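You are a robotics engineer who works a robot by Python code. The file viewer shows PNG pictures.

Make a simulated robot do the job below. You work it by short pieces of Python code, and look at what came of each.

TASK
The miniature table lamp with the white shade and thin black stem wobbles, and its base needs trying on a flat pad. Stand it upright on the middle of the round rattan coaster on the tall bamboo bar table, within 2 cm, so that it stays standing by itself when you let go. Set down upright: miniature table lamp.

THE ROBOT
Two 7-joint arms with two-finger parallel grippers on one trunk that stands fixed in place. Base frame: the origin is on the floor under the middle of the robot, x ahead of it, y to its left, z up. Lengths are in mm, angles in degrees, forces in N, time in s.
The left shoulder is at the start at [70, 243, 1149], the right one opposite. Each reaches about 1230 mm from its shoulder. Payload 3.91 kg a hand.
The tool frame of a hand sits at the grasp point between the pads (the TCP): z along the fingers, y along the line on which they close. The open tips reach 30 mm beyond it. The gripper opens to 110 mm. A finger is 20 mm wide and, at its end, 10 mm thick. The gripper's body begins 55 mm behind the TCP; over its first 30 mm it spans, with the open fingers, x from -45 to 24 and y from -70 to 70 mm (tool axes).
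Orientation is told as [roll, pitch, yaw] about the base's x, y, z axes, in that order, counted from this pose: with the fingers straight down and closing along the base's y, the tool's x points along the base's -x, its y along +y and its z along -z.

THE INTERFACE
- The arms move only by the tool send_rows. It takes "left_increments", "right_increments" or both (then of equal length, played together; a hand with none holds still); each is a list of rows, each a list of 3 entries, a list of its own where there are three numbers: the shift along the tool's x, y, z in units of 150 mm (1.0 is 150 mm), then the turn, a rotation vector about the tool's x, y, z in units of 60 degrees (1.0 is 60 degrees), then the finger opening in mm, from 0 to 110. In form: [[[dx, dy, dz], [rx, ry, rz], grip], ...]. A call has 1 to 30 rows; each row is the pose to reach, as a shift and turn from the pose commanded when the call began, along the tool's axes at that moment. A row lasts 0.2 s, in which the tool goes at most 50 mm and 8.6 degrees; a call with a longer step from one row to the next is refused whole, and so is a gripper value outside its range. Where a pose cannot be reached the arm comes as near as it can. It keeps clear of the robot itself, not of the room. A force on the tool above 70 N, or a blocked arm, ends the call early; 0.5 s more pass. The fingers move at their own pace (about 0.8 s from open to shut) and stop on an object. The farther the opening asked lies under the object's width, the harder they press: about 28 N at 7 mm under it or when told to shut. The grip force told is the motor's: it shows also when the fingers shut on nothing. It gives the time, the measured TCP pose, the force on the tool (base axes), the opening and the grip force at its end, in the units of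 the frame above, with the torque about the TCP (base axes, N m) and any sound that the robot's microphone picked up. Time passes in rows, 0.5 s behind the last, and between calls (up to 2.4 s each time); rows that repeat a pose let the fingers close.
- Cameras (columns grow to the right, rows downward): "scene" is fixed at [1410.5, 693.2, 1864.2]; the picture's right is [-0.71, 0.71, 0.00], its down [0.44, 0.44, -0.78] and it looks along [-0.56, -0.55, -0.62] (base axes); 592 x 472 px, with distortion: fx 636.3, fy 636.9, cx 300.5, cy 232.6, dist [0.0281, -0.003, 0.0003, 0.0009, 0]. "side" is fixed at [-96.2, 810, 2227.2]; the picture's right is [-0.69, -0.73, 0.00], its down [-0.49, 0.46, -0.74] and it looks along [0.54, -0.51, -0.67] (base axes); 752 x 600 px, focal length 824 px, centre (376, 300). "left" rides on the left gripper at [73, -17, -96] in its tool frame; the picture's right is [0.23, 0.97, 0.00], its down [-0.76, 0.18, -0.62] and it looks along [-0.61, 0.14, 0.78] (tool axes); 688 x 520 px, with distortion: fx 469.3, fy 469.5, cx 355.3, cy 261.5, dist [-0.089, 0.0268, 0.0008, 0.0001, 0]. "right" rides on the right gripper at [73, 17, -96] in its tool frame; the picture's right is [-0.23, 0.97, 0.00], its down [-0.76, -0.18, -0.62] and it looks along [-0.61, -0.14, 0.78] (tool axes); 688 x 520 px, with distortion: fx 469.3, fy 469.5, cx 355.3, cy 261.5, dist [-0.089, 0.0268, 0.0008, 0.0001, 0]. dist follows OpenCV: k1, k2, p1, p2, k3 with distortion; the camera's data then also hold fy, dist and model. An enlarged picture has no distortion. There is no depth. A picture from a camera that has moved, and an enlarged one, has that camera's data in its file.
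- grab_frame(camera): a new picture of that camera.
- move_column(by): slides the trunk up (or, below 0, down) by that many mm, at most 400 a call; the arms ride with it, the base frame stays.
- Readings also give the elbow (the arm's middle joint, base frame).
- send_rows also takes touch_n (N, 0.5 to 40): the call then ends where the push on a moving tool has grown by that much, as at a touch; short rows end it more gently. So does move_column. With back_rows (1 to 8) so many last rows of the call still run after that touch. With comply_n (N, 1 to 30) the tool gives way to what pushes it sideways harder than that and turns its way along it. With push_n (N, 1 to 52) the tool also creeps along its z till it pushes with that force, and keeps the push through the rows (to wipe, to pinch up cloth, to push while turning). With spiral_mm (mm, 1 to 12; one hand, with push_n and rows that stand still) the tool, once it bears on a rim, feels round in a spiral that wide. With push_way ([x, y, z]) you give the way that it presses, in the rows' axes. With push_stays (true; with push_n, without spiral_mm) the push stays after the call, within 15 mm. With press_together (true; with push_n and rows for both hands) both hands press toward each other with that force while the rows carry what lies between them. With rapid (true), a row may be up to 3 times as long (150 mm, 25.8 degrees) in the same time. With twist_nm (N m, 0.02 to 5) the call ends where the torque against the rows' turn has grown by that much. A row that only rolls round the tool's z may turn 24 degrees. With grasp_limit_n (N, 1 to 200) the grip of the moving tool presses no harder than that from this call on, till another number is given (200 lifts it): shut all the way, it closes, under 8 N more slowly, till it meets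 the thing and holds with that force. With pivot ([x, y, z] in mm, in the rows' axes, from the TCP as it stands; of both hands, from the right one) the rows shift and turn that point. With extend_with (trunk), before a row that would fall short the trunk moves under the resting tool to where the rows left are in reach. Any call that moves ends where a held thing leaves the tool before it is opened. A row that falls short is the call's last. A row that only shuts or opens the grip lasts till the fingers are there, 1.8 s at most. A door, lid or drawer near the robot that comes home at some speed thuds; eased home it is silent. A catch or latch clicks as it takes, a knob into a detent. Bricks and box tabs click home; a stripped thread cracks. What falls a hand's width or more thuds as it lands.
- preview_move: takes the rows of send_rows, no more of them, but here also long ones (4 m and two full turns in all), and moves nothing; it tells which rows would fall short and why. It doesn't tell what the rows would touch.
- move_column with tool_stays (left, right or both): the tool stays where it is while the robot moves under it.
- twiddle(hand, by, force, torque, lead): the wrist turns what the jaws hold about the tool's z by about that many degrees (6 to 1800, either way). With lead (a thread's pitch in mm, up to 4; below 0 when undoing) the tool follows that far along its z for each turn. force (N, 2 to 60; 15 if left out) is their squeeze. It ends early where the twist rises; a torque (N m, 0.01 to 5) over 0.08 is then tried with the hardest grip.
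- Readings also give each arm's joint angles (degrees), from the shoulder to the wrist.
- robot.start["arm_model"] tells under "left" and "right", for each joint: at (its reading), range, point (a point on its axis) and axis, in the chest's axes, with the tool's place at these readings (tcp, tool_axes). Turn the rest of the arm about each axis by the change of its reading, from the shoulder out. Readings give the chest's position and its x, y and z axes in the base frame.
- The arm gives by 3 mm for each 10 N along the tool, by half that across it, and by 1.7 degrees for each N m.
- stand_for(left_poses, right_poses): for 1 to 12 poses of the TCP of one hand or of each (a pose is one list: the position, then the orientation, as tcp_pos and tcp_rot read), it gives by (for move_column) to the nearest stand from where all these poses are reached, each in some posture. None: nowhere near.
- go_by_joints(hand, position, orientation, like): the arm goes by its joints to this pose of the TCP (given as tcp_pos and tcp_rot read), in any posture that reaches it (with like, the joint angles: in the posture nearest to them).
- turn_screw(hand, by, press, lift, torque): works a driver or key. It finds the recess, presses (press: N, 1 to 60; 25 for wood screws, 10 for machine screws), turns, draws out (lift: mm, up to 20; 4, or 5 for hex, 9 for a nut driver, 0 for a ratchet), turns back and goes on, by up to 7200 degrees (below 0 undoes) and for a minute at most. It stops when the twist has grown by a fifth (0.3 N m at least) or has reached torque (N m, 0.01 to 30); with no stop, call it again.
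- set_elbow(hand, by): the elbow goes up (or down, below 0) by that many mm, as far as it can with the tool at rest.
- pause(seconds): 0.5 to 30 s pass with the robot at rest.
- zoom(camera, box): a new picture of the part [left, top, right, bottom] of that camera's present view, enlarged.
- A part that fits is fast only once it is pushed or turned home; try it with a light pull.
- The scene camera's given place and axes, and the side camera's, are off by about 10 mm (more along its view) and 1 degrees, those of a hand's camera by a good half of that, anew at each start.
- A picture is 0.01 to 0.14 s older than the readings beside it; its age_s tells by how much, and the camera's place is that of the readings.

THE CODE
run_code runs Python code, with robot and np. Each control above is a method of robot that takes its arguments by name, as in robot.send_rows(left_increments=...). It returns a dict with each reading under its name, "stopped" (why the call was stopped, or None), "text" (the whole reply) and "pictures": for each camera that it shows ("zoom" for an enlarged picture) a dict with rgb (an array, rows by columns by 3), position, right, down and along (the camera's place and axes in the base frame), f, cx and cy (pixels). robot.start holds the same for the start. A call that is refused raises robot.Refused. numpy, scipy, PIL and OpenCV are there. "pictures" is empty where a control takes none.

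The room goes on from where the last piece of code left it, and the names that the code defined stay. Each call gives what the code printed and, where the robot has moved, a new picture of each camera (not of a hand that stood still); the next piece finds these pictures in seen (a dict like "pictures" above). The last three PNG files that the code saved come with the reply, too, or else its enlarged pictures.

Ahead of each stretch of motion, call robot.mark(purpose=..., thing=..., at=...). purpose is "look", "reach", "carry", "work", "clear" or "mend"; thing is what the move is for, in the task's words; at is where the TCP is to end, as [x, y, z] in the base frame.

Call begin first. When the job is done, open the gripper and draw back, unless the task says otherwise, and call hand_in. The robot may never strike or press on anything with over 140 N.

Request:
begin()

```text
The code runs in /workdir/runs/start0.
clock: 0.0
left_tcp_pos: [604.5, 215.4, 1322.5]
left_tcp_rot: [0.0, 0.1, 0.0]
left_wrist_force: [0.0, 0.7, 0.7]
left_wrist_torque: [0.0, -0.01, 0.02]
left_gripper_width: 110.0
left_grip_force: 0.0
left_joint angles: [109.5, 49.1, -70.4, 112.6, 116.9, -115.2, 71.8]
left_elbow: [422.0, 629.3, 1286.4]
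right_tcp_pos: [567.6, -299.4, 1308.5]
right_tcp_rot: [0.0, 0.0, -0.1]
right_wrist_force: [-0.5, 0.7, 0.9]
right_wrist_torque: [0.01, 0.0, 0.03]
right_gripper_width: 110.1
right_grip_force: 0.0
right_joint angles: [-13.9, 130.9, 38.9, 117.3, -46.6, 87.0, -134.4]
right_elbow: [188.0, -636.8, 1502.0]
trunk travel left (down, up): [-594.0, 346.0]
chest position: [8.2, -1.0, 1148.3]
chest axes: [[1.0, -0.0002, -0.0074], [0.0002, 1.0, 0.0003], [0.0074, -0.0003, 1.0]]
at 0 s; pictures: scene, right, left, side
```

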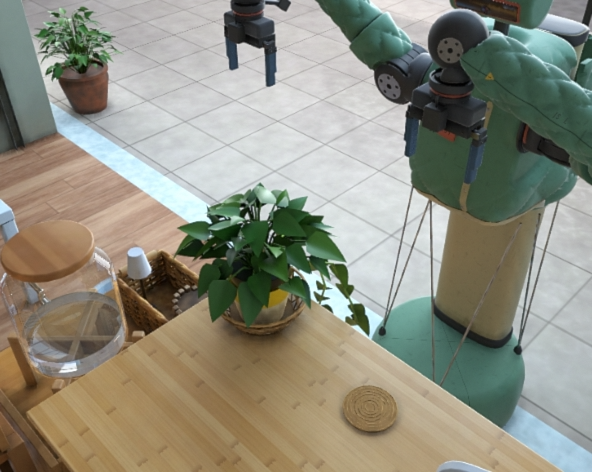

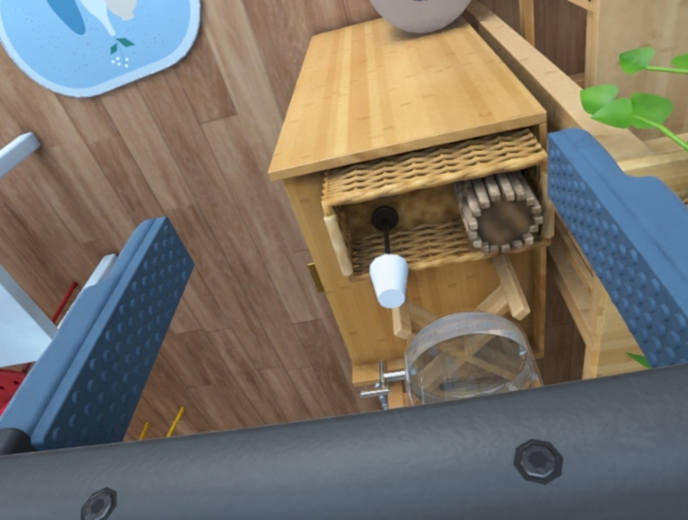

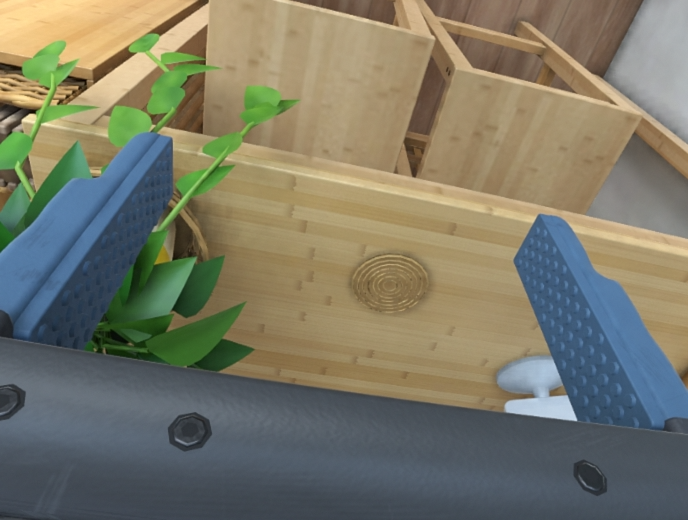

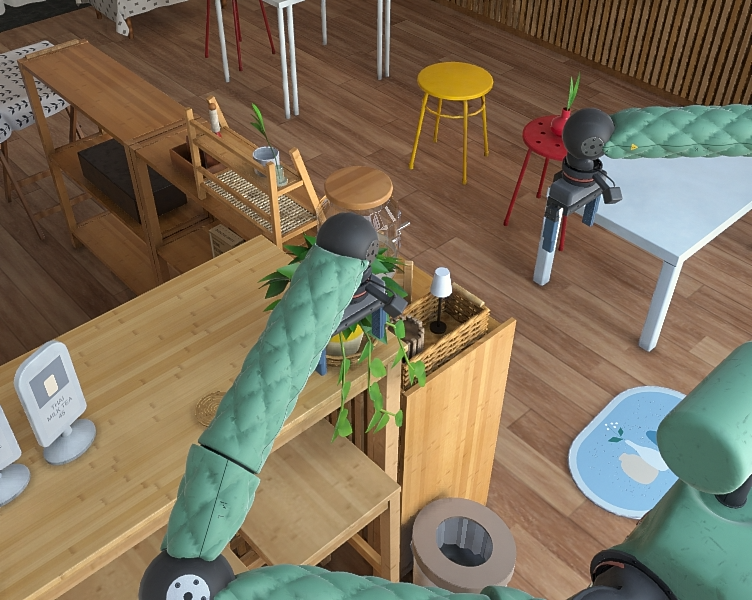

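```python
from PIL import Image
import cv2, json
S=robot.start
print(S.keys())
for k,p in S['pictures'].items():
    print(k,{a:b for a,b in p.items() if a!='rgb'})
print(S['arm_model'])
Z={}
Z['scene_l']=robot.zoom(camera='scene',box=[100,230,220,340])['pictures']['zoom']
Z['side_l']=robot.zoom(camera='side',box=[380,250,510,370])['pictures']['zoom']
Z['right_l']=robot.zoom(camera='right',box=[320,180,460,320])['pictures']['zoom']
for k,p in Z.items():
    print(k,p['rgb'].shape,{a:b for a,b in p.items() if a!='rgb'})
```

```text
dict_keys(['stopped', 'text', 'clock', 'left_tcp_pos', 'left_tcp_rot', 'left_wrist_force', 'left_wrist_torque', 'left_gripper_width', 'left_grip_force', 'left_joint angles', 'left_elbow', 'right_tcp_pos', 'right_tcp_rot', 'right_wrist_force', 'right_wrist_torque', 'right_gripper_width', 'right_grip_force', 'right_joint angles', 'right_elbow', 'trunk travel left (down, up)', 'chest position', 'chest axes', 'pictures', 'arm_model'])
scene {'position': array([1410.5,  693.2, 1864.2]), 'right': array([-0.7066,  0.7076,  0.    ]), 'down': array([ 0.4386,  0.4379, -0.7848]), 'along': array([-0.5553, -0.5545, -0.6198]), 'f': 636.3, 'cx': 300.5, 'cy': 232.6, 'fy': 636.9, 'dist': array([ 0.0281, -0.003 ,  0.0003,  0.0009,  0.    ]), 'model': 'radial', 'age_s': 0.113}
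right {'position': array([ 495.4, -282.1, 1405.3]), 'right': array([ 2.294e-01,  9.733e-01, -7.000e-04]), 'down': array([ 0.7615, -0.179 ,  0.623 ]), 'along': array([ 0.6063, -0.1434, -0.7822]), 'f': 469.3, 'cx': 355.3, 'cy': 261.5, 'fy': 469.5, 'dist': array([-0.089 ,  0.0268,  0.0008,  0.0001,  0.    ]), 'model': 'radial', 'age_s': 0.119}
left {'position': array([ 531.2,  199. , 1416.5]), 'right': array([-2.276e-01,  9.737e-01,  1.000e-04]), 'down': array([0.7623, 0.178 , 0.6223]), 'along': array([ 0.6059,  0.1417, -0.7828]), 'f': 469.3, 'cx': 355.3, 'cy': 261.5, 'fy': 469.5, 'dist': array([-0.089 ,  0.0268,  0.0008,  0.0001,  0.    ]), 'model': 'radial', 'age_s': 0.127}
side {'position': array([ -96.2,  810. , 2227.2]), 'right': array([-0.686 , -0.7276,  0.    ]), 'down': array([-0.4872,  0.4593, -0.7428]), 'along': array([ 0.5404, -0.5096, -0.6695]), 'f': 824.2, 'cx': 376.0, 'cy': 300.0, 'age_s': 0.109}
{'left': {'at': [109.51, 49.08, -70.42, 112.59, 116.91, -115.19, 71.85], 'range': [[-66.0, 170.0], [-23.0, 147.0], [-147.0, 147.0], [2.0, 144.0], [-164.0, 164.0], [-115.0, 115.0], [-172.0, 172.0]], 'point': [[61.5, 156.2, 1.1], [61.5, 242.8, 1.1], [161.4, 365.5, 37.3], [415.1, 628.6, 142.5], [488.2, 508.4, 226.7], [581.9, 216.5, 372.5], [582.6, 216.5, 317.5]], 'axis': [[0.0, -1.0, 0.0003], [-0.341, 0.0003, 0.9401], [-0.6157, -0.7557, -0.2231], [0.5593, -0.2197, -0.7993], [-0.2759, 0.8599, -0.4295], [-0.9502, -0.3114, -0.0131], [-0.0138, 0.0, 0.9999]], 'slides': [False, False, False, False, False, False, False], 'tcp': [584.5, 216.5, 182.5], 'tool_axes': [[-0.9999, 0.0002, -0.0138], [0.0002, 1.0, 0.0], [0.0138, 0.0, -0.9999]]}, 'right': {'at': [-13.86, 130.85, 38.93, 117.33, -46.58, 87.03, -134.41], 'range': [[-66.0, 170.0], [-23.0, 147.0], [-147.0, 147.0], [2.0, 144.0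], [-164.0, 164.0], [-115.0, 115.0], [-172.0, 172.0]], 'point': [[61.5, -155.5, 1.2], [61.5, -242.2, 1.3], [86.2, -364.8, 104.5], [175.9, -635.8, 355.9], [307.6, -540.0, 374.9], [545.4, -298.1, 360.6], [546.2, -298.2, 305.6]], 'axis': [[0.0, -1.0, 0.0003], [-0.9726, 0.0001, 0.2325], [0.1521, -0.7562, 0.6364], [-0.4744, 0.509, 0.7182], [0.7005, 0.7124, -0.0422], [-0.7134, 0.7007, -0.0109], [0.0145, -0.0009, -0.9999]], 'slides': [False, False, False, False, False, False, False], 'tcp': [548.2, -298.3, 170.6], 'tool_axes': [[-0.9999, 0.0014, -0.0145], [0.0014, 1.0, -0.0008], [0.0145, -0.0009, -0.9999]]}}
scene_l (476, 592, 3) {'position': array([1410.5,  693.2, 1864.2]), 'right': array([-0.7066,  0.7076,  0.    ]), 'down': array([ 0.4386,  0.4379, -0.7848]), 'along': array([-0.5553, -0.5545, -0.6198]), 'f': 2760.2, 'cx': 904.5, 'cy': 11.2, 'age_s': 0.113}
side_l (600, 752, 3) {'position': array([ -96.2,  810. , 2227.2]), 'right': array([-0.686 , -0.7276,  0.    ]), 'down': array([-0.4872,  0.4593, -0.7428]), 'along': array([ 0.5404, -0.5096, -0.6695]), 'f': 4121.2, 'cx': 31.0, 'cy': 250.0, 'age_s': 0.109}
right_l (516, 688, 3) {'position': array([ 495.4, -282.1, 1405.3]), 'right': array([ 2.294e-01,  9.733e-01, -7.000e-04]), 'down': array([ 0.7615, -0.179 ,  0.623 ]), 'along': array([ 0.6063, -0.1434, -0.7822]), 'f': 1719.0, 'cx': 215.6, 'cy': 300.7, 'age_s': 0.119}
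at 0 s; pictures: 002_zoom.png, 003_zoom.png, 004_zoom.png
```

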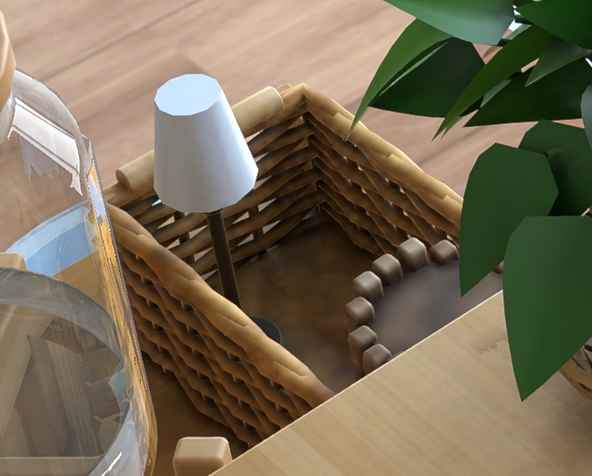

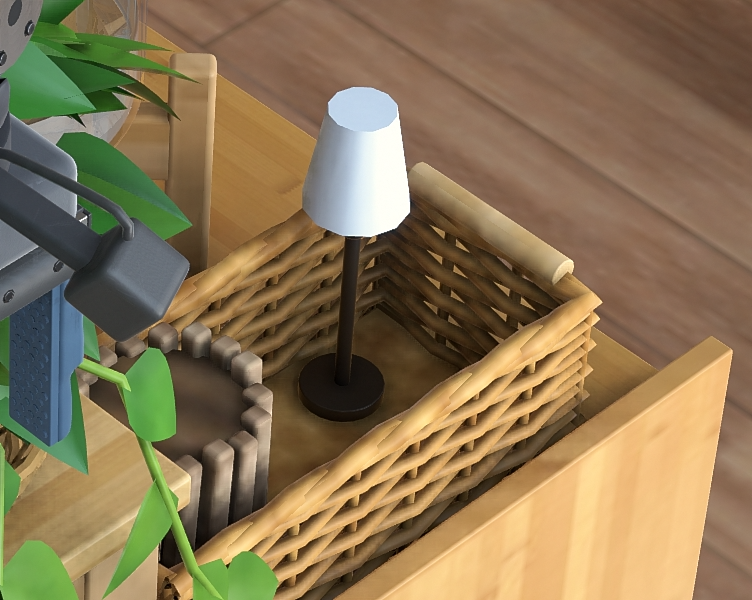

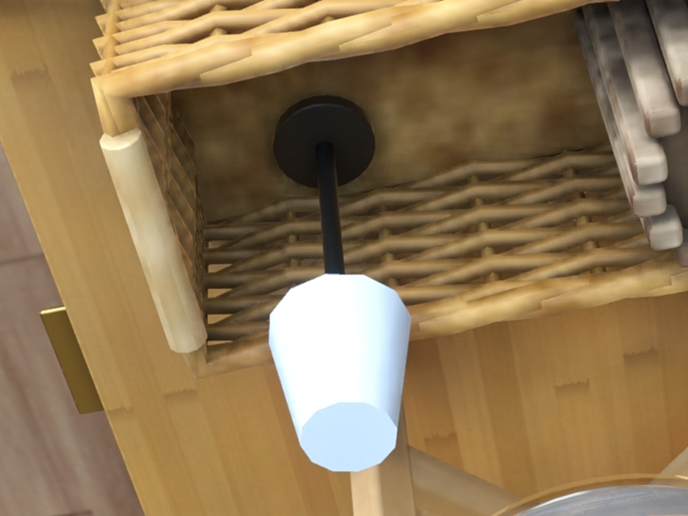

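```python
def ray(p,u,v):
    fy=p.get('fy',p['f'])
    if 'dist' in p:
        K=np.array([[p['f'],0,p['cx']],[0,fy,p['cy']],[0,0,1.]])
        x,y=cv2.undistortPoints(np.array([[[u,v]]],float),K,np.array(p['dist'],float))[0,0]
    else: x,y=(u-p['cx'])/p['f'],(v-p['cy'])/fy
    d=x*np.array(p['right'])+y*np.array(p['down'])+np.array(p['along'])
    return np.array(p['position'],float),d/np.linalg.norm(d)
def proj(p,X):
    d=np.array(X,float)-p['position']
    x,y,z=d@p['right'],d@p['down'],d@p['along']
    x/=z;y/=z
    if 'dist' in p:
        k1,k2,p1,p2,k3=p['dist'];r=x*x+y*y;s=1+k1*r+k2*r*r+k3*r**3
        x,y=x*s+2*p1*x*y+p2*(r+2*x*x),y*s+p1*(r+2*y*y)+2*p2*x*y
    return np.array([p['cx']+p['f']*x,p['cy']+p.get('fy',p['f'])*y])
def tri(rs):
    A=np.zeros((3,3));b=np.zeros(3)
    for o,d in rs:
        M=np.eye(3)-np.outer(d,d);A+=M;b+=M@o
    X=np.linalg.solve(A,b)
    return X,[round(float(np.linalg.norm(np.cross(X-o,d))),1) for o,d in rs]
def onz(r,z):
    o,d=r;return o+d*(z-o[2])/d[2]
np.set_printoptions(precision=1,suppress=True)
top=[ray(Z['scene_l'],187,94),ray(Z['side_l'],363,108),ray(Z['right_l'],348,436)]
print('top',tri(top))
base=[ray(Z['side_l'],341,381),ray(Z['right_l'],324,144)]
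print('base',tri(base))
print('shadebot',tri([ray(Z['scene_l'],206,178),ray(Z['side_l'],356,203),ray(Z['right_l'],340,328)]))
Z['scene_c']=robot.zoom(camera='scene',box=[320,370,420,450])['pictures']['zoom']
Z['side_c']=robot.zoom(camera='side',box=[160,360,285,460])['pictures']['zoom']
Z['left_c']=robot.zoom(camera='left',box=[330,238,450,328])['pictures']['zoom']
```

```text
top (array([ 901.3, -335.2,  958.7]), [5.5, 10.2, 8.5])
base (array([ 890.5, -330. ,  793. ]), [6.1, 6.1])
shadebot (array([ 900.8, -334.6,  899.9]), [4.6, 10.1, 8.6])
at 0 s; pictures: 005_zoom.png, 006_zoom.png, 007_zoom.png
```

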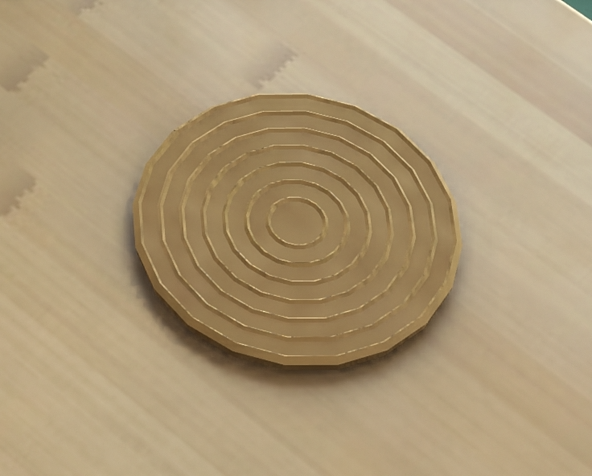

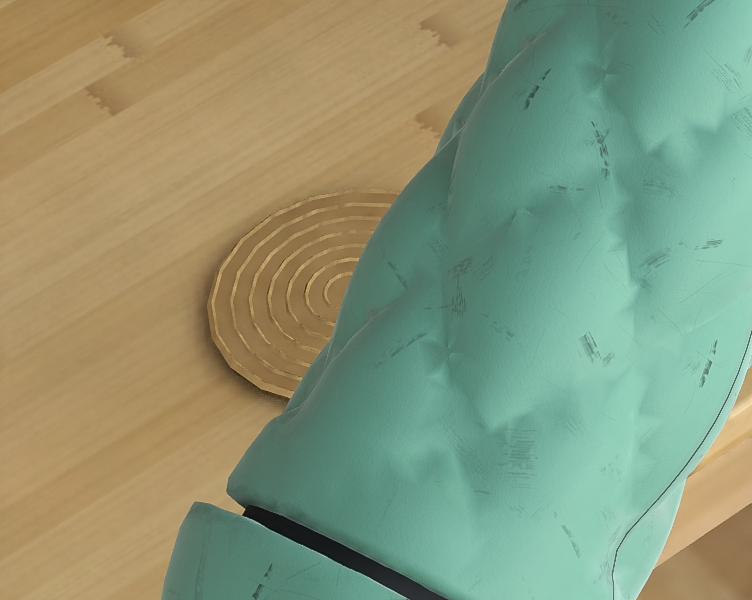

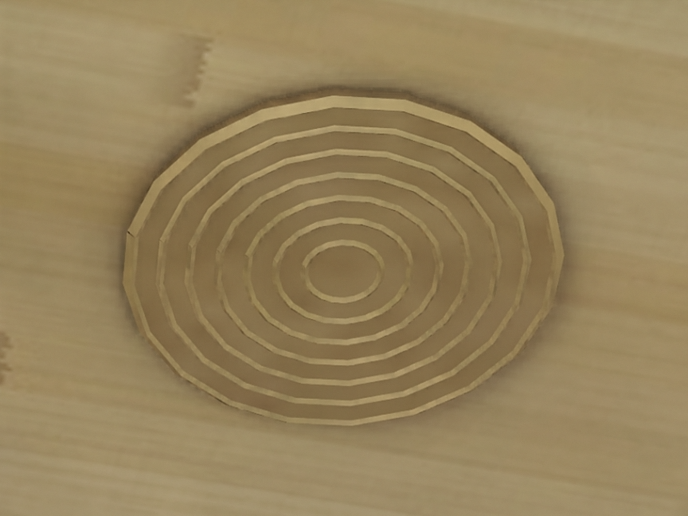

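```python
c=[ray(Z['scene_c'],297.5,221),ray(Z['side_c'],347,291),ray(Z['left_c'],343,271)]
print(tri(c),tri([c[0],c[2]]))
P=S['pictures']
for h in ['left','right']:
    t=np.array(S[h+'_tcp_pos'])
    for sy in (-1,1):
        X=t+[0,sy*60,-30]
        print(h,sy,proj(P['scene'],X),proj(P['side'],X))
Z['scene_r']=robot.zoom(camera='scene',box=[195,0,315,96])['pictures']['zoom']
Z['scene_lh']=robot.zoom(camera='scene',box=[380,85,510,190])['pictures']['zoom']
Z['side_r']=robot.zoom(camera='side',box=[510,160,635,260])['pictures']['zoom']
```

```text
(array([ 877.4,  319.9, 1000.3]), [3.0, 4.8, 2.6]) (array([ 879.3,  322.6, 1000. ]), [0.1, 0.1])
left -1 [410.  151.2] [373.3 332.2]
left 1 [469.6 178.4] [316.8 369.3]
right -1 [233.3  65.3] [581.  219.2]
right 1 [270.1  82. ] [542.2 245.7]
at 0 s; pictures: 008_zoom.png, 009_zoom.png, 010_zoom.png
```

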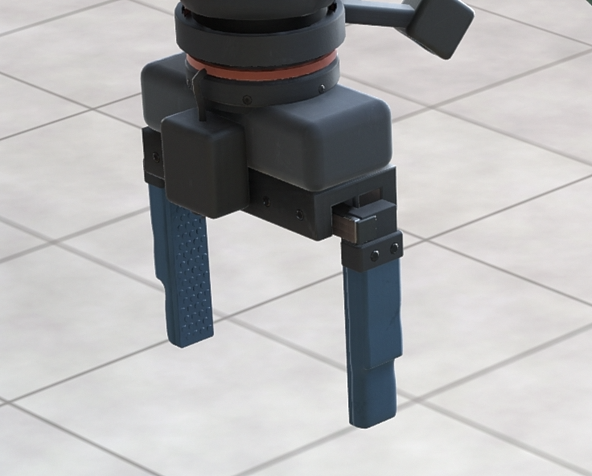

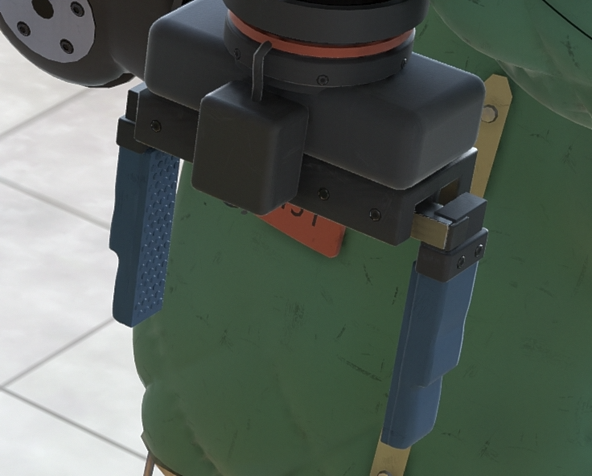

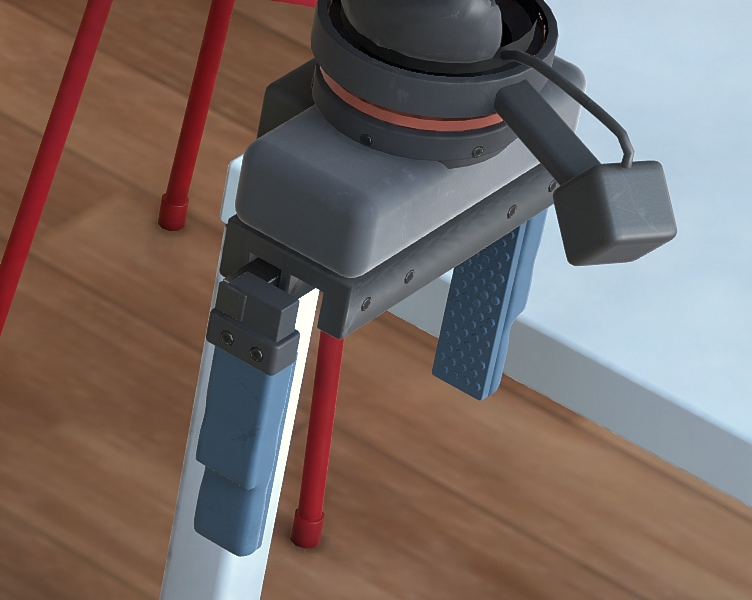

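```python
Z['scene_p']=robot.zoom(camera='scene',box=[160,170,390,355])['pictures']['zoom']
Z['side_p']=robot.zoom(camera='side',box=[240,160,560,450])['pictures']['zoom']
Z['right_p']=robot.zoom(camera='right',box=[250,90,620,400])['pictures']['zoom']
```

```text
at 0 s; pictures: 011_zoom.png, 012_zoom.png, 013_zoom.png
```

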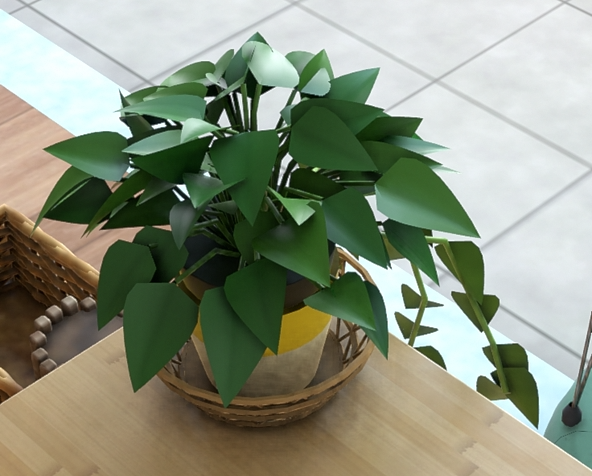

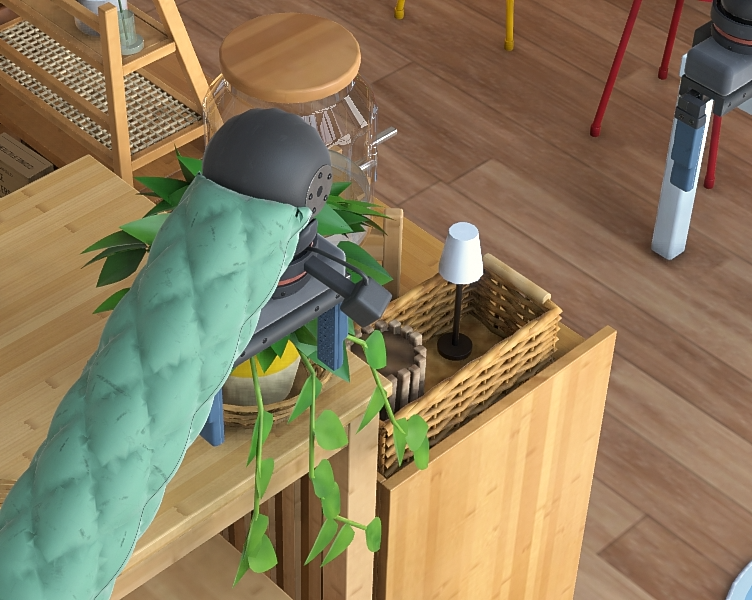

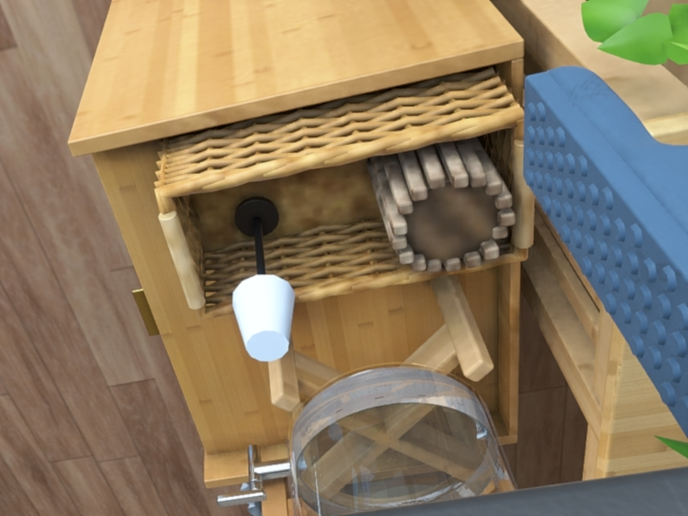

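```python
from scipy.optimize import least_squares
from scipy.spatial.transform import Rotation as Ro
def corr(p,x):
    q=dict(p);M=np.array([p['right'],p['down'],p['along']]).T
    M2=M@Ro.from_rotvec(np.radians(x[3:])).as_matrix()
    q['position']=p['position']+M@x[:3]
    q['right'],q['down'],q['along']=M2.T
    return q
R0=np.diag([-1.,1,-1])
def Rof(rpy): return Ro.from_euler('xyz',rpy,degrees=True).as_matrix()@R0
def tp(h,v,s=S): return np.array(s[h+'_tcp_pos'])+Rof(s[h+'_tcp_rot'])@np.array(v,float)
for k in P: Z[k+'_0']=P[k]
known=[('scene_r',(197.5,341),tp('right',[0,-55,30])),('scene_r',(379,422),tp('right',[0,65,30])),
('scene_lh',(146.5,318),tp('left',[0,-55,30])),('scene_lh',(417,439),tp('left',[0,65,30])),
('side_r',(457,387),tp('right',[0,-55,30])),('side_r',(218,543),tp('right',[0,65,30])),
('side_l',(31,436),tp('left',[0,-55,30]))]
pts={'top':[('scene_l',(187,94)),('side_l',(363,108)),('right_l',(348,436))],
'base':[('side_l',(341,381)),('right_l',(324,144))],
'coaster':[('scene_c',(297.5,221)),('side_c',(347,291)),('left_c',(343,271))],
'panel':[('side_l',(732,350)),('right_p',(68,142))],
'panel2':[('side_p',(392,488)),('right_p',(523,41)),('left_0',(93,68))],
'bk_nr':[('side_l',(596,299)),('right_l',(99,82)),('scene_l',(303,85))],
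'handle_n':[('side_l',(563,268)),('right_l',(120,138)),('scene_l',(274,99))],
'handle_f':[('side_l',(418,172)),('right_l',(187,345)),('scene_l',(124,180))],
'tcorner_far':[('scene_0',(27,412)),('side_p',(90,155))],
'tcorner_near':[('side_l',(191,477)),('left_0',(22,120))],
'lid':[('scene_0',(48,247)),('side_p',(290,51))],
'post':[('scene_l',(203,448)),('side_l',(194,58)),('right_p',(286,402))],
}
def BA():
    cams=['scene','side','left','right'];names=list(pts)
    X0=[tri([ray(Z[k],*uv) for k,uv in pts[n]])[0] for n in names]
    def res(x,verbose=False):
        C={c:x[6*i:6*i+6] for i,c in enumerate(cams)};X=x[24:].reshape(-1,3);r=[]
        for c in cams:
            s=1 if c in('scene','side') else .55
            r+=list(C[c]/(s*np.array([6,6,10,.6,.6,.6])))
        def e(k,uv,Xp,sig):
            p=corr(Z[k],C[k.split('_')[0]]);d=np.linalg.norm(Xp-p['position'])
            v=(proj(p,Xp)-uv)*d/p['f']
            if verbose: print('   ',k,v)
            return list(v/sig)
        for k,uv,Xp in known: r+=e(k,uv,Xp,1.2)
        for n,Xp in zip(names,X):
            if verbose: print(n,Xp)
            for k,uv in pts[n]: r+=e(k,uv,Xp,.7 if n in('top','base','coaster') else 2.5)
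        return np.array(r)
    o=least_squares(res,np.r_[np.zeros(24),np.ravel(X0)],loss='soft_l1')
    res(o.x,True)
    return {c:o.x[6*i:6*i+6] for i,c in enumerate(cams)},dict(zip(names,o.x[24:].reshape(-1,3)))
C,X=BA();print(C)
def cz(k): return corr(Z[k],C[k.split('_')[0]])
```

```text
scene_r [-0.3  0.2]
    scene_r [-0.2  0.4]
    scene_lh [ 0.3 -0.6]
    scene_lh [0.  0.1]
    side_r [ 0.1 -0.1]
    side_r [0.6 0.6]
    side_l [-0.5 -0.9]
top [ 904.6 -333.5  962.7]
    scene_l [0.3 0.1]
    side_l [-0.3 -0.5]
    right_l [-0.2 -0.3]
base [ 903.8 -332.3  782. ]
    side_l [0.2 0.3]
    right_l [0.1 0.4]
coaster [ 879.9  321.1 1003.3]
    scene_c [0.1 0.1]
    side_c [ 0.2 -0.1]
    left_c [-0.   0.1]
panel [ 772.3 -476.1  804.6]
    side_l [-0.4 -0.3]
    right_p [-0.2 -0.5]
panel2 [769.6 -92.6 812.6]
    side_p [-0.2  1.2]
    right_p [0.3 0.9]
    left_0 [-0.8 -0.3]
bk_nr [ 801.7 -398.8  868.6]
    side_l [ 0.5 -1. ]
    right_l [ 0. -0.]
    scene_l [0.5 0.8]
handle_n [ 823.1 -396.7  874. ]
    side_l [-0.4  0.5]
    right_l [-0.  -0.1]
    scene_l [-0.4 -0.5]
handle_f [ 920.7 -396.1  875.5]
    side_l [-1.  -0.8]
    right_l [-0.2 -1.7]
    scene_l [-0.3 -0.4]
tcorner_far [1275.2  -78.8  992.8]
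    scene_0 [-0.4 -0.5]
    side_p [-0.3  0.6]
tcorner_near [776.2 -94.4 971.3]
    side_l [ 0.6 -0.4]
    left_0 [0.5 0.1]
lid [1108.  -249.1 1146. ]
    scene_0 [-0.4 -0.7]
    side_p [-0.3  0.8]
post [1017.7 -332.5  920.1]
    scene_l [-101.6  -96.8]
    side_l [-0.7  3.5]
    right_p [ 1.7 -1.1]
{'scene': array([ 0.6, -3.8, -5.4,  0. , -0.1,  0.3]), 'side': array([-0. , -7. ,  2.6, -0.1, -0.3, -0.6]), 'left': array([-0.6,  1.3, -1. , -0.1, -0.1, -0. ]), 'right': array([-0.9, -1.4,  6. ,  0. , -0. ,  0.1])}
at 0 s; pictures: none, as the robot has not moved
```

```python
pts['post']=pts['post'][1:]
del pts['tcorner_near']
import io,contextlib
with contextlib.redirect_stdout(io.StringIO()): C,X=BA()
print(C);print(X)
def width(k,a,b,Xp):
    p=cz(k);r1=ray(p,*a)[1];r2=ray(p,*b)[1]
    return np.linalg.norm(r1-r2)*np.linalg.norm(Xp-p['position'])
sb,e=tri([ray(cz('scene_l'),206,178),ray(cz('side_l'),356,203),ray(cz('right_l'),340,328)]);print('shade bottom',sb,e)
print('top d',width('side_l',(328,108),(398,108),X['top']),width('right_l',(299,438),(397,433),X['top']))
print('bot d',width('side_l',(302,200),(411,206),sb),width('right_l',(269,332),(411,324),sb))
print('base d',width('side_l',(299,380),(384,384),X['base']),width('right_l',(274,146),(375,141),X['base']))
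print('coaster d',width('left_c',(124,265),(564,262),X['coaster']))
# plant
pc=onz(ray(cz('scene_p'),262,360),997);print('plant centre',pc,onz(ray(cz('side_p'),265,390),997))
for name,uv in dict(top=(257,32),left=(33,229),left2=(43,149),right=(481,238),r2=(450,148),t2=(324,49),t3=(380,68)).items():
    o,d=ray(cz('scene_p'),*uv);n=(pc-o)*[1,1,0];t=((pc-o)@n)/(d@n);print(name,o+t*d)
Z['left_p']=robot.zoom(camera='left',box=[0,120,330,400])['pictures']['zoom']
Z['side_q']=robot.zoom(camera='side',box=[240,210,440,370])['pictures']['zoom']
```

```text
{'scene': array([ 0.2, -3.5, -5.9,  0.1, -0.1,  0.2]), 'side': array([-0.5, -6.8,  2.1, -0.1, -0.3, -0.6]), 'left': array([-0.5,  1.2, -2.1, -0.1, -0.1, -0. ]), 'right': array([-0.9, -1.8,  5. , -0. , -0.1,  0.2])}
{'top': array([ 904.7, -333.7,  962.4]), 'base': array([ 903.9, -332.7,  781.7]), 'coaster': array([ 879.9,  321.2, 1003.2]), 'panel': array([ 772.2, -476.6,  804.2]), 'panel2': array([769.1, -92.7, 813.1]), 'bk_nr': array([ 801.6, -399.1,  868.2]), 'handle_n': array([ 823. , -397. ,  873.6]), 'handle_f': array([ 920.8, -396.4,  875.1]), 'tcorner_far': array([1275.4,  -78.8,  992.4]), 'lid': array([1108.2, -249.2, 1145.7]), 'post': array([1018.8, -335. ,  921.5])}
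shade bottom [ 904.  -333.1  903.9] [0.8, 1.4, 0.8]
top d 33.30773790692769 33.96463109929289
bot d 52.96944471187411 52.94362029326352
base d 42.978313710910804 43.27047818701511
coaster d 90.49373028356914
plant centre [850.8  27.1 997. ] [839.   26.4 997. ]
top [ 844.    32.9 1289.9]
left [ 966.8  -70.3 1137.8]
left2 [ 955.1  -60.5 1206.2]
right [ 728.   130.3 1104.4]
r2 [ 746.9  114.4 1187.4]
t2 [ 811.5   60.2 1274.1]
t3 [ 783.7   83.5 1256.8]
at 0 s; pictures: 014_zoom.png, 015_zoom.png
```

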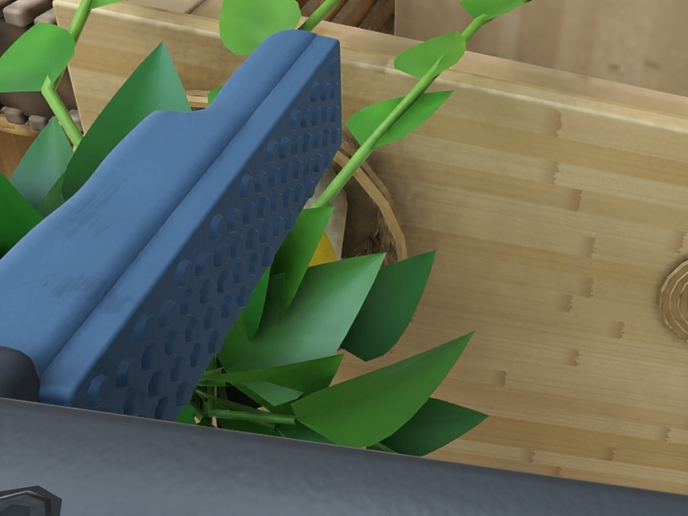

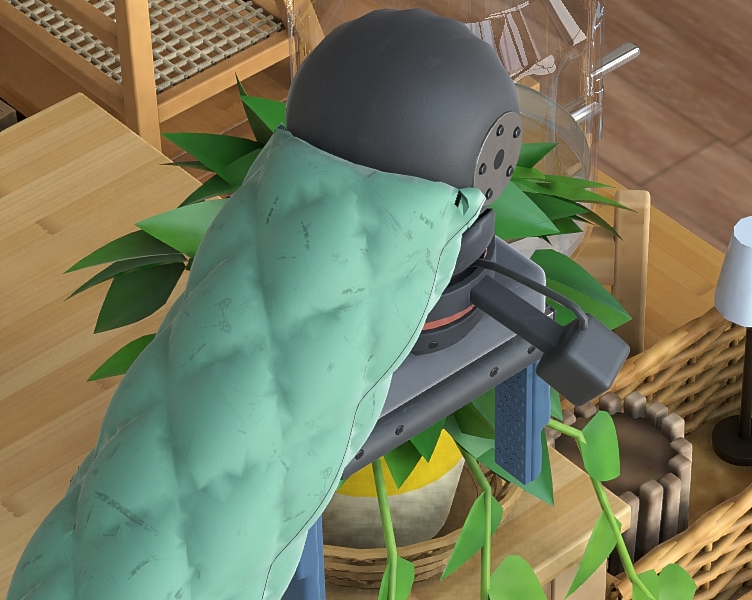

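```python
A=[(481,238),(438,285),(387,359),(376,330),(225,407),(135,393),(98,331),(33,229),(43,149),(450,148),(380,68),(324,49),(257,32),(423,119),(276,355),(330,287),(252,225),(378,171),(84,236),(119,92),(388,268),(538,429)]
B=[(473,331),(489,416),(436,251),(386,253),(162,42),(333,207),(455,91)]
D=[(65,272),(86,380),(94,333),(161,133),(632,319),(622,240),(628,207),(552,505),(66,299),(236,72),(133,223),(560,232),(558,143),(400,488)]
for a in A:
    for k,L in(('left_p',B),('side_q',D)):
        for b in L:
            Xp,e=tri([ray(cz('scene_p'),*a),ray(cz(k),*b)])
            if e[0]<1.5 and np.hypot(Xp[0]-870,Xp[1]-20)<260: print(a,k,b,Xp,e[0])
def rows_from(p0,Rm0,poses):
    out=[]
    for p,Rm,g in poses:
        out.append([(Rm0.T@(np.array(p)-p0)/150).tolist(),(np.degrees(Ro.from_matrix(Rm0.T@Rm).as_rotvec())/60).tolist(),float(g)])
    return out
pr0=np.array(S['right_tcp_pos']);Rr0=Rof(S['right_tcp_rot'])
print(Rof([0,-15,0]))
for tilt in (0,-15):
    way=[([880,-333,1030],Rof([0,tilt,0]),85),([904,-333,918],Rof([0,tilt,0]),85),([900,-333,1070],Rof([0,tilt,0]),85),([600,-50,1230],Rof([0,tilt,20]),85),([700,250,1230],Rof([0,tilt,35]),85),([880,321,1200],Rof([0,tilt,35]),85),([880,321,1145],Rof([0,tilt,35]),85)]
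    r=robot.preview_move(right_increments=rows_from(pr0,Rr0,way));print(r)
    print(robot.stand_for(right_poses=[[904,-333,918,0,tilt,0],[880,321,1145,0,tilt,35],[880,321,1260,0,tilt,35]])['text'])
```

```text
(481, 238) left_p (473, 331) [ 782.5  174.1 1165.5] 1.1
(481, 238) side_q (86, 380) [ 837.   220.5 1226.5] 0.2
(438, 285) left_p (489, 416) [ 835.7  185.4 1165.5] 0.6
(438, 285) left_p (436, 251) [ 790.   145.8 1109.7] 0.0
(387, 359) left_p (489, 416) [ 879.5  183.4 1129.2] 0.5
(387, 359) left_p (436, 251) [ 830.7  137.4 1061.3] 0.2
(376, 330) side_q (86, 380) [ 892.5  186.2 1166. ] 0.7
(225, 407) side_q (94, 333) [ 969.2  129.  1112.5] 0.4
(33, 229) side_q (236, 72) [1005.    -4.6 1200.6] 0.0
(380, 68) side_q (161, 133) [ 855.7  152.6 1327.8] 1.2
(324, 49) side_q (632, 319) [ 723.3  -33.5 1186.8] 0.5
(423, 119) side_q (133, 223) [ 844.8  179.  1296.9] 1.0
(276, 355) side_q (66, 299) [ 949.6  156.9 1165.1] 1.4
(388, 268) side_q (94, 333) [ 880.   185.2 1207.1] 0.6
[[-1.   0.   0.3]
 [ 0.   1.   0. ]
 [-0.3  0.  -1. ]]
{'stopped': None, 'text': 'right hand would fall short: row 5, 6, 7 (row 5: joint 2 at its end (1 is at the shoulder); short by 291.0 mm and 14.0 degrees; another posture of the arm reaches the last pose; with extend_with the robot looks for a place from which the rows are in reach)', 'right hand would fall short': 'row 5, 6, 7 (row 5: joint 2 at its end (1 is at the shoulder); short by 291.0 mm and 14.0 degrees; another posture of the arm reaches the last pose; with extend_with the robot looks for a place from which the rows are in reach)', 'pictures': {}}
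by: None
{'stopped': None, 'text': 'right hand would fall short: row 5, 6, 7 (row 5: joint 2 at its end (1 is at the shoulder); short by 263.0 mm and 13.0 degrees; another posture of the arm reaches the last pose; with extend_with the robot looks for a place from which the rows are in reach)', 'right hand would fall short': 'row 5, 6, 7 (row 5: joint 2 at its end (1 is at the shoulder); short by 263.0 mm and 13.0 degrees; another posture of the arm reaches the last pose; with extend_with the robot looks for a place from which the rows are in reach)', 'pictures': {}}
by: 200.0
at 0 s; pictures: scene, side
```

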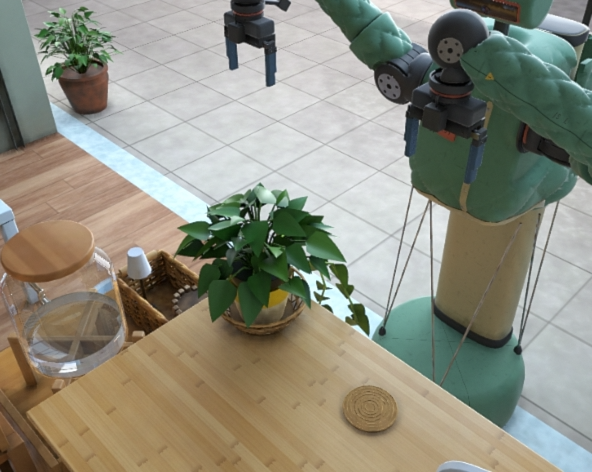

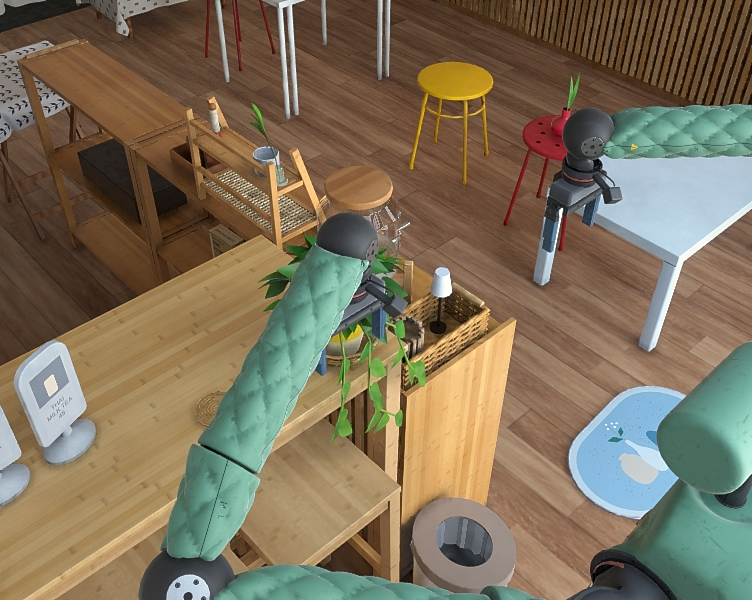

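```python
AM=S['arm_model'];chp=np.array(S['chest position']);chA=np.array(S['chest axes']).T
def fk(h,q,dz=0):
    m=AM[h];Rm=np.eye(3);t=np.zeros(3);ps=[];ax=[]
    for i in range(7):
        p=np.array(m['point'][i]);a=np.array(m['axis'][i]);a=a/np.linalg.norm(a)
        ps.append(Rm@p+t);ax.append(Rm@a)
        Ri=Ro.from_rotvec(a*np.radians(q[i]-m['at'][i])).as_matrix()
        t=t+Rm@(p-Ri@p);Rm=Rm@Ri
    o=chp+[0,0,dz]
    return chA@(Rm@np.array(m['tcp'])+t)+o,chA@Rm@np.array(m['tool_axes']).T,np.array(ps)@chA.T+o,np.array(ax)@chA.T
for h in AM:
    p,Rm,ps,ax=fk(h,AM[h]['at']);print(h,p,S[h+'_tcp_pos'],ps[3],S[h+'_elbow'])
def ik(h,q,p,Rm,dz=0,n=60):
    q=np.array(q,float);rg=np.array(AM[h]['range'])
    for _ in range(n):
        pp,RR,ps,ax=fk(h,q,dz)
        e=np.r_[(p-pp)/400,Ro.from_matrix(Rm@RR.T).as_rotvec()]
        if np.linalg.norm(e)<5e-4:break
        J=np.r_[np.cross(ax,pp-ps).T/400,ax.T]
        e2=e*min(1,.2/np.linalg.norm(e))
        for _ in range(3):
            dq=np.degrees(J.T@np.linalg.solve(J@J.T+1e-3*np.eye(6),e2))
            bad=((q<=rg[:,0])&(dq<0))|((q>=rg[:,1])&(dq>0))
            if not bad.any():break
            J[:,bad]=0
        q=np.clip(q+dq,rg[:,0],rg[:,1])
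    return q,np.linalg.norm(e)
def d_plant(x):
    r=np.hypot(x[:,0]-865,x[:,1]-35);z=x[:,2]
    d1=np.hypot(r,np.maximum(z-1130,0)+np.minimum(z-1000,0))-172
    d2=np.linalg.norm(np.maximum(np.abs(x-[740,10,950])-[50,140,140],0),axis=1)
    return np.minimum(d1,d2)
def d_table(x): return np.linalg.norm(np.maximum(np.abs(x-[1025,700,500])-[255,785,497],0),axis=1)
def body(h,q,dz=0):
    p,Rm,ps,ax=fk(h,q,dz)
    seg=lambda a,b,r0,r1:np.c_[np.linspace(a,b,12),np.linspace(r0,r1,12)]
    sy=-17 if h=='left' else 17
    return np.r_[seg(ps[1],ps[3],75,70),seg(ps[3],ps[5],70,45),seg(ps[5],p-80*Rm[:,2],45,42),seg(p+Rm@[0,-50,-75],p+Rm@[0,50,-75],32,32),seg(p+Rm@[73,sy,-96],p+Rm@[40,sy,-120],25,15),seg(p+Rm@[0,60,25],p+Rm@[0,60,-55],12,12),seg(p+Rm@[0,-60,25],p+Rm@[0,-60,-55],12,12)]
def clear(h,q,qo=None,dz=0):
    o='left' if h=='right' else 'right'
    b=body(h,q,dz);bo=body(o,AM[o]['at'] if qo is None else qo,dz)
    return np.array([(d_plant(b[:,:3])-b[:,3]).min(),(d_table(b[:,:3])-b[:,3]).min(),(np.linalg.norm(b[:,None,:3]-bo[None,:,:3],axis=2)-b[:,None,3]-bo[None,:,3]).min()])
from scipy.spatial.transform import Slerp
def sim(h,q,way,dz=0,qo=None):
    p0,Rm0,_,_=fk(h,q,dz)
    for p,Rm in way:
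        sl=Slerp([0,1],Ro.from_matrix([Rm0,Rm]));cm=np.full(3,1e9)
        for s in np.linspace(0,1,9)[1:]:
            q,e=ik(h,q,p0+(np.array(p)-p0)*s,sl(s).as_matrix(),dz);cm=np.minimum(cm,clear(h,q,qo,dz))
        print(p,'q',q.round(),'e',round(e,3),'elbow',fk(h,q,dz)[2][3].round(),'clr',cm.round());p0=np.array(p,float);Rm0=Rm
    return q
for tilt,yaw in((-30,0),(-45,-15),(-45,0)):
    print('LEFT',tilt,yaw)
    Rg=Rof([0,tilt,yaw])
    way=[([600,0,1170],Rg),([680,-250,1060],Rg),([850,-333,990],Rg),([904,-333,916],Rg),([890,-333,1060],Rg),([680,-250,1070],Rg),([610,0,1130],Rg),([700,270,1200],Rg),([880,321,1180],Rg),([880,321,1145],Rg)]
    sim('left',AM['left']['at'],way)
for tilt in(-15,-30):
    print('RIGHT',tilt)
    q,e=ik('right',[110,40,-80,70,90,-70,60],np.array([860,-333,1050.]),Rof([0,tilt,0]),n=200);print(q,e)
    way=[([904,-333,918],Rof([0,tilt,0])),([900,-333,1070],Rof([0,tilt,0])),([680,-230,1180],Rof([0,tilt,10])),([600,0,1230],Rof([0,tilt,20])),([700,270,1230],Rof([0,tilt,30])),([880,321,1200],Rof([0,tilt,30])),([880,321,1145],Rof([0,tilt,30]))]
    sim('right',q,way)
```

```text
left [ 594.1  215.3 1326.5] [604.5, 215.4, 1322.5] [ 424.5  627.5 1287.9] [422.0, 629.3, 1286.4]
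right [ 557.6 -299.5 1314.8] [567.6, -299.4, 1308.5] [ 186.6 -636.9 1502.7] [188.0, -636.8, 1502.0]
LEFT -30 0
[600, 0, 1170] q [104.  32. -81. 127.  80. -98.  93.] e 0.0 elbow [ 532.  496. 1273.] clr [ 70. 206. 153.]
[680, -250, 1060] q [ 98.   5. -90. 102.  68. -93.  96.] e 0.0 elbow [ 606.  250. 1225.] clr [  6. 115.   1.]
[850, -333, 990] q [ 93.  -7. -93.  70.  65. -81.  79.] e 0.0 elbow [ 602.  143. 1174.] clr [-13. 120.  32.]
[904, -333, 916] q [ 88.  -9. -96.  60.  62. -75.  75.] e 0.0 elbow [ 597.  118. 1130.] clr [-44.  71. 148.]
[890, -333, 1060] q [ 96.  -8. -91.  62.  68. -82.  72.] e 0.0 elbow [ 596.  126. 1207.] clr [-29.  83. 128.]
[680, -250, 1070] q [ 99.   5. -89. 101.  69. -93.  96.] e 0.0 elbow [ 606.  250. 1231.] clr [ -4. 124.   5.]
[610, 0, 1130] q [102.  32. -84. 128.  76. -96.  94.] e 0.0 elbow [ 536.  498. 1253.] clr [  3. 111.  -2.]
[700, 270, 1200] q [103.  59. -80. 121.  81. -91.  61.] e 0.0 elbow [ 367.  688. 1227.] clr [ 18. 167. 197.]
[880, 321, 1180] q [100.  52. -82.  97.  77. -83.  45.] e 0.0 elbow [ 426.  645. 1215.] clr [ 29. 149. 335.]
[880, 321, 1145] q [ 98.  53. -83.  98.  75. -81.  46.] e 0.0 elbow [ 423.  650. 1201.] clr [ 43. 114. 335.]
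LEFT -45 -15
[600, 0, 1170] q [101.  36. -79. 134.  63. -91.  82.] e 0.0 elbow [ 520.  529. 1242.] clr [ 50. 195. 173.]
[680, -250, 1060] q [ 94.   8. -89. 109.  50. -87.  87.] e 0.0 elbow [ 609.  282. 1191.] clr [ -8. 105.  42.]
[850, -333, 990] q [ 90.  -2. -92.  80.  47. -72.  75.] e 0.0 elbow [ 609.  189. 1145.] clr [-16. 112.  49.]
[904, -333, 916] q [ 85.  -4. -95.  70.  45. -65.  72.] e 0.0 elbow [ 605.  170. 1103.] clr [-56.  48. 165.]
[890, -333, 1060] q [ 93.  -3. -89.  74.  52. -71.  68.] e 0.0 elbow [ 607.  178. 1181.] clr [-56.  59. 138.]
[680, -250, 1070] q [ 95.   8. -89. 109.  51. -87.  87.] e 0.0 elbow [ 608.  282. 1200.] clr [-15. 125.  32.]
[610, 0, 1130] q [ 99.  36. -83. 134.  59. -88.  83.] e 0.0 elbow [ 522.  532. 1223.] clr [ -9. 102.  40.]
[700, 270, 1200] q [100.  65. -78. 126.  73. -74.  49.] e 0.0 elbow [ 322.  719. 1201.] clr [ 27. 157. 214.]
[880, 321, 1180] q [ 96.  58. -80. 103.  73. -65.  33.] e 0.0 elbow [ 388.  678. 1190.] clr [ 30. 153. 335.]
[880, 321, 1145] q [ 94.  58. -81. 104.  71. -63.  35.] e 0.0 elbow [ 385.  682. 1177.] clr [ 40. 118. 335.]
LEFT -45 0
[600, 0, 1170] q [105.  32. -84. 132.  64. -99.  97.] e 0.0 elbow [ 532.  495. 1277.] clr [ 66. 206. 157.]
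[680, -250, 1060] q [ 98.   4. -92. 106.  53. -95. 101.] e 0.0 elbow [ 607.  246. 1224.] clr [  0. 113.  30.]
[850, -333, 990] q [ 93.  -6. -96.  76.  49. -80.  88.] e 0.0 elbow [ 604.  153. 1172.] clr [ -3. 119.  46.]
[904, -333, 916] q [ 88.  -8. -99.  66.  46. -73.  85.] e 0.0 elbow [ 600.  132. 1127.] clr [-56.  66. 148.]
[890, -333, 1060] q [ 96.  -7. -93.  70.  53. -79.  81.] e 0.0 elbow [ 600.  143. 1205.] clr [-47.  77. 120.]
[680, -250, 1070] q [ 99.   4. -92. 106.  54. -95. 101.] e 0.0 elbow [ 606.  246. 1231.] clr [  1. 123.  30.]
[610, 0, 1130] q [103.  32. -87. 133.  60. -97.  98.] e 0.0 elbow [ 535.  497. 1258.] clr [ -2. 110.  26.]
[700, 270, 1200] q [105.  62. -84. 127.  67. -82.  66.] e 0.0 elbow [ 342.  704. 1226.] clr [ 13. 166. 200.]
[880, 321, 1180] q [101.  56. -86. 104.  65. -71.  52.] e 0.0 elbow [ 399.  668. 1213.] clr [ 29. 153. 335.]
[880, 321, 1145] q [ 99.  56. -87. 105.  62. -70.  53.] e 0.0 elbow [ 397.  671. 1200.] clr [ 43. 118. 335.]
RIGHT -15
[ 99.2  52.5 -93.7  96.1  85.6 -82.1  44. ] 0.0001636648626188701
[904, -333, 918] q [ 91.  49. -97.  89.  81. -73.  42.] e 0.0 elbow [ 453. -627. 1153.] clr [114. 166. 335.]
[900, -333, 1070] q [100.  49. -93.  89.  87. -83.  41.] e 0.0 elbow [ 447. -627. 1212.] clr [114. 166. 335.]
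[680, -230, 1180] q [109.  55. -88. 118.  96. -92.  53.] e 0.0 elbow [ 391. -665. 1261.] clr [ 62. 159. 304.]
[600, 0, 1230] q [113.  33. -84. 119. 102. -91.  67.] e 0.0 elbow [ 502. -509. 1338.] clr [ 65. 192.  75.]
[700, 270, 1230] q [111.   4. -86.  87.  98. -88.  54.] e 0.0 elbow [ 575. -244. 1344.] clr [ 20. 200. -45.]
[880, 321, 1200] q [106.  -9. -89.  52.  96. -86.  32.] e 0.0 elbow [ 576. -122. 1298.] clr [ 39. 167. -14.]
[880, 321, 1145] q [103.  -8. -90.  55.  94. -83.  34.] e 0.0 elbow [ 586. -133. 1272.] clr [  5. 112.  64.]
RIGHT -30
[ 99.   56.2 -94.7 103.3  72.8 -71.5  50.4] 1.337064141358544e-05
[904, -333, 918] q [ 91.  53. -98.  97.  66. -62.  51.] e 0.0 elbow [ 427. -650. 1149.] clr [114. 166. 335.]
[900, -333, 1070] q [100.  53. -94.  97.  75. -72.  47.] e 0.0 elbow [ 420. -652. 1206.] clr [114. 166. 335.]
[680, -230, 1180] q [109.  59. -88. 124.  84. -83.  57.] e 0.0 elbow [ 364. -686. 1254.] clr [ 63. 160. 306.]
[600, 0, 1230] q [114.  36. -84. 125.  89. -85.  71.] e 0.0 elbow [ 489. -530. 1339.] clr [ 66. 190.  86.]
[700, 270, 1230] q [111.   7. -86.  95.  85. -79.  61.] e 0.0 elbow [ 574. -274. 1344.] clr [ 17. 201. -67.]
[880, 321, 1200] q [106.  -3. -89.  65.  85. -74.  41.] e 0.0 elbow [ 587. -175. 1294.] clr [ 34. 169. -36.]
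[880, 321, 1145] q [103.  -3. -91.  67.  82. -71.  43.] e 0.0 elbow [ 595. -182. 1268.] clr [  0. 114.  69.]
at 0 s; pictures: none, as the robot has not moved
```

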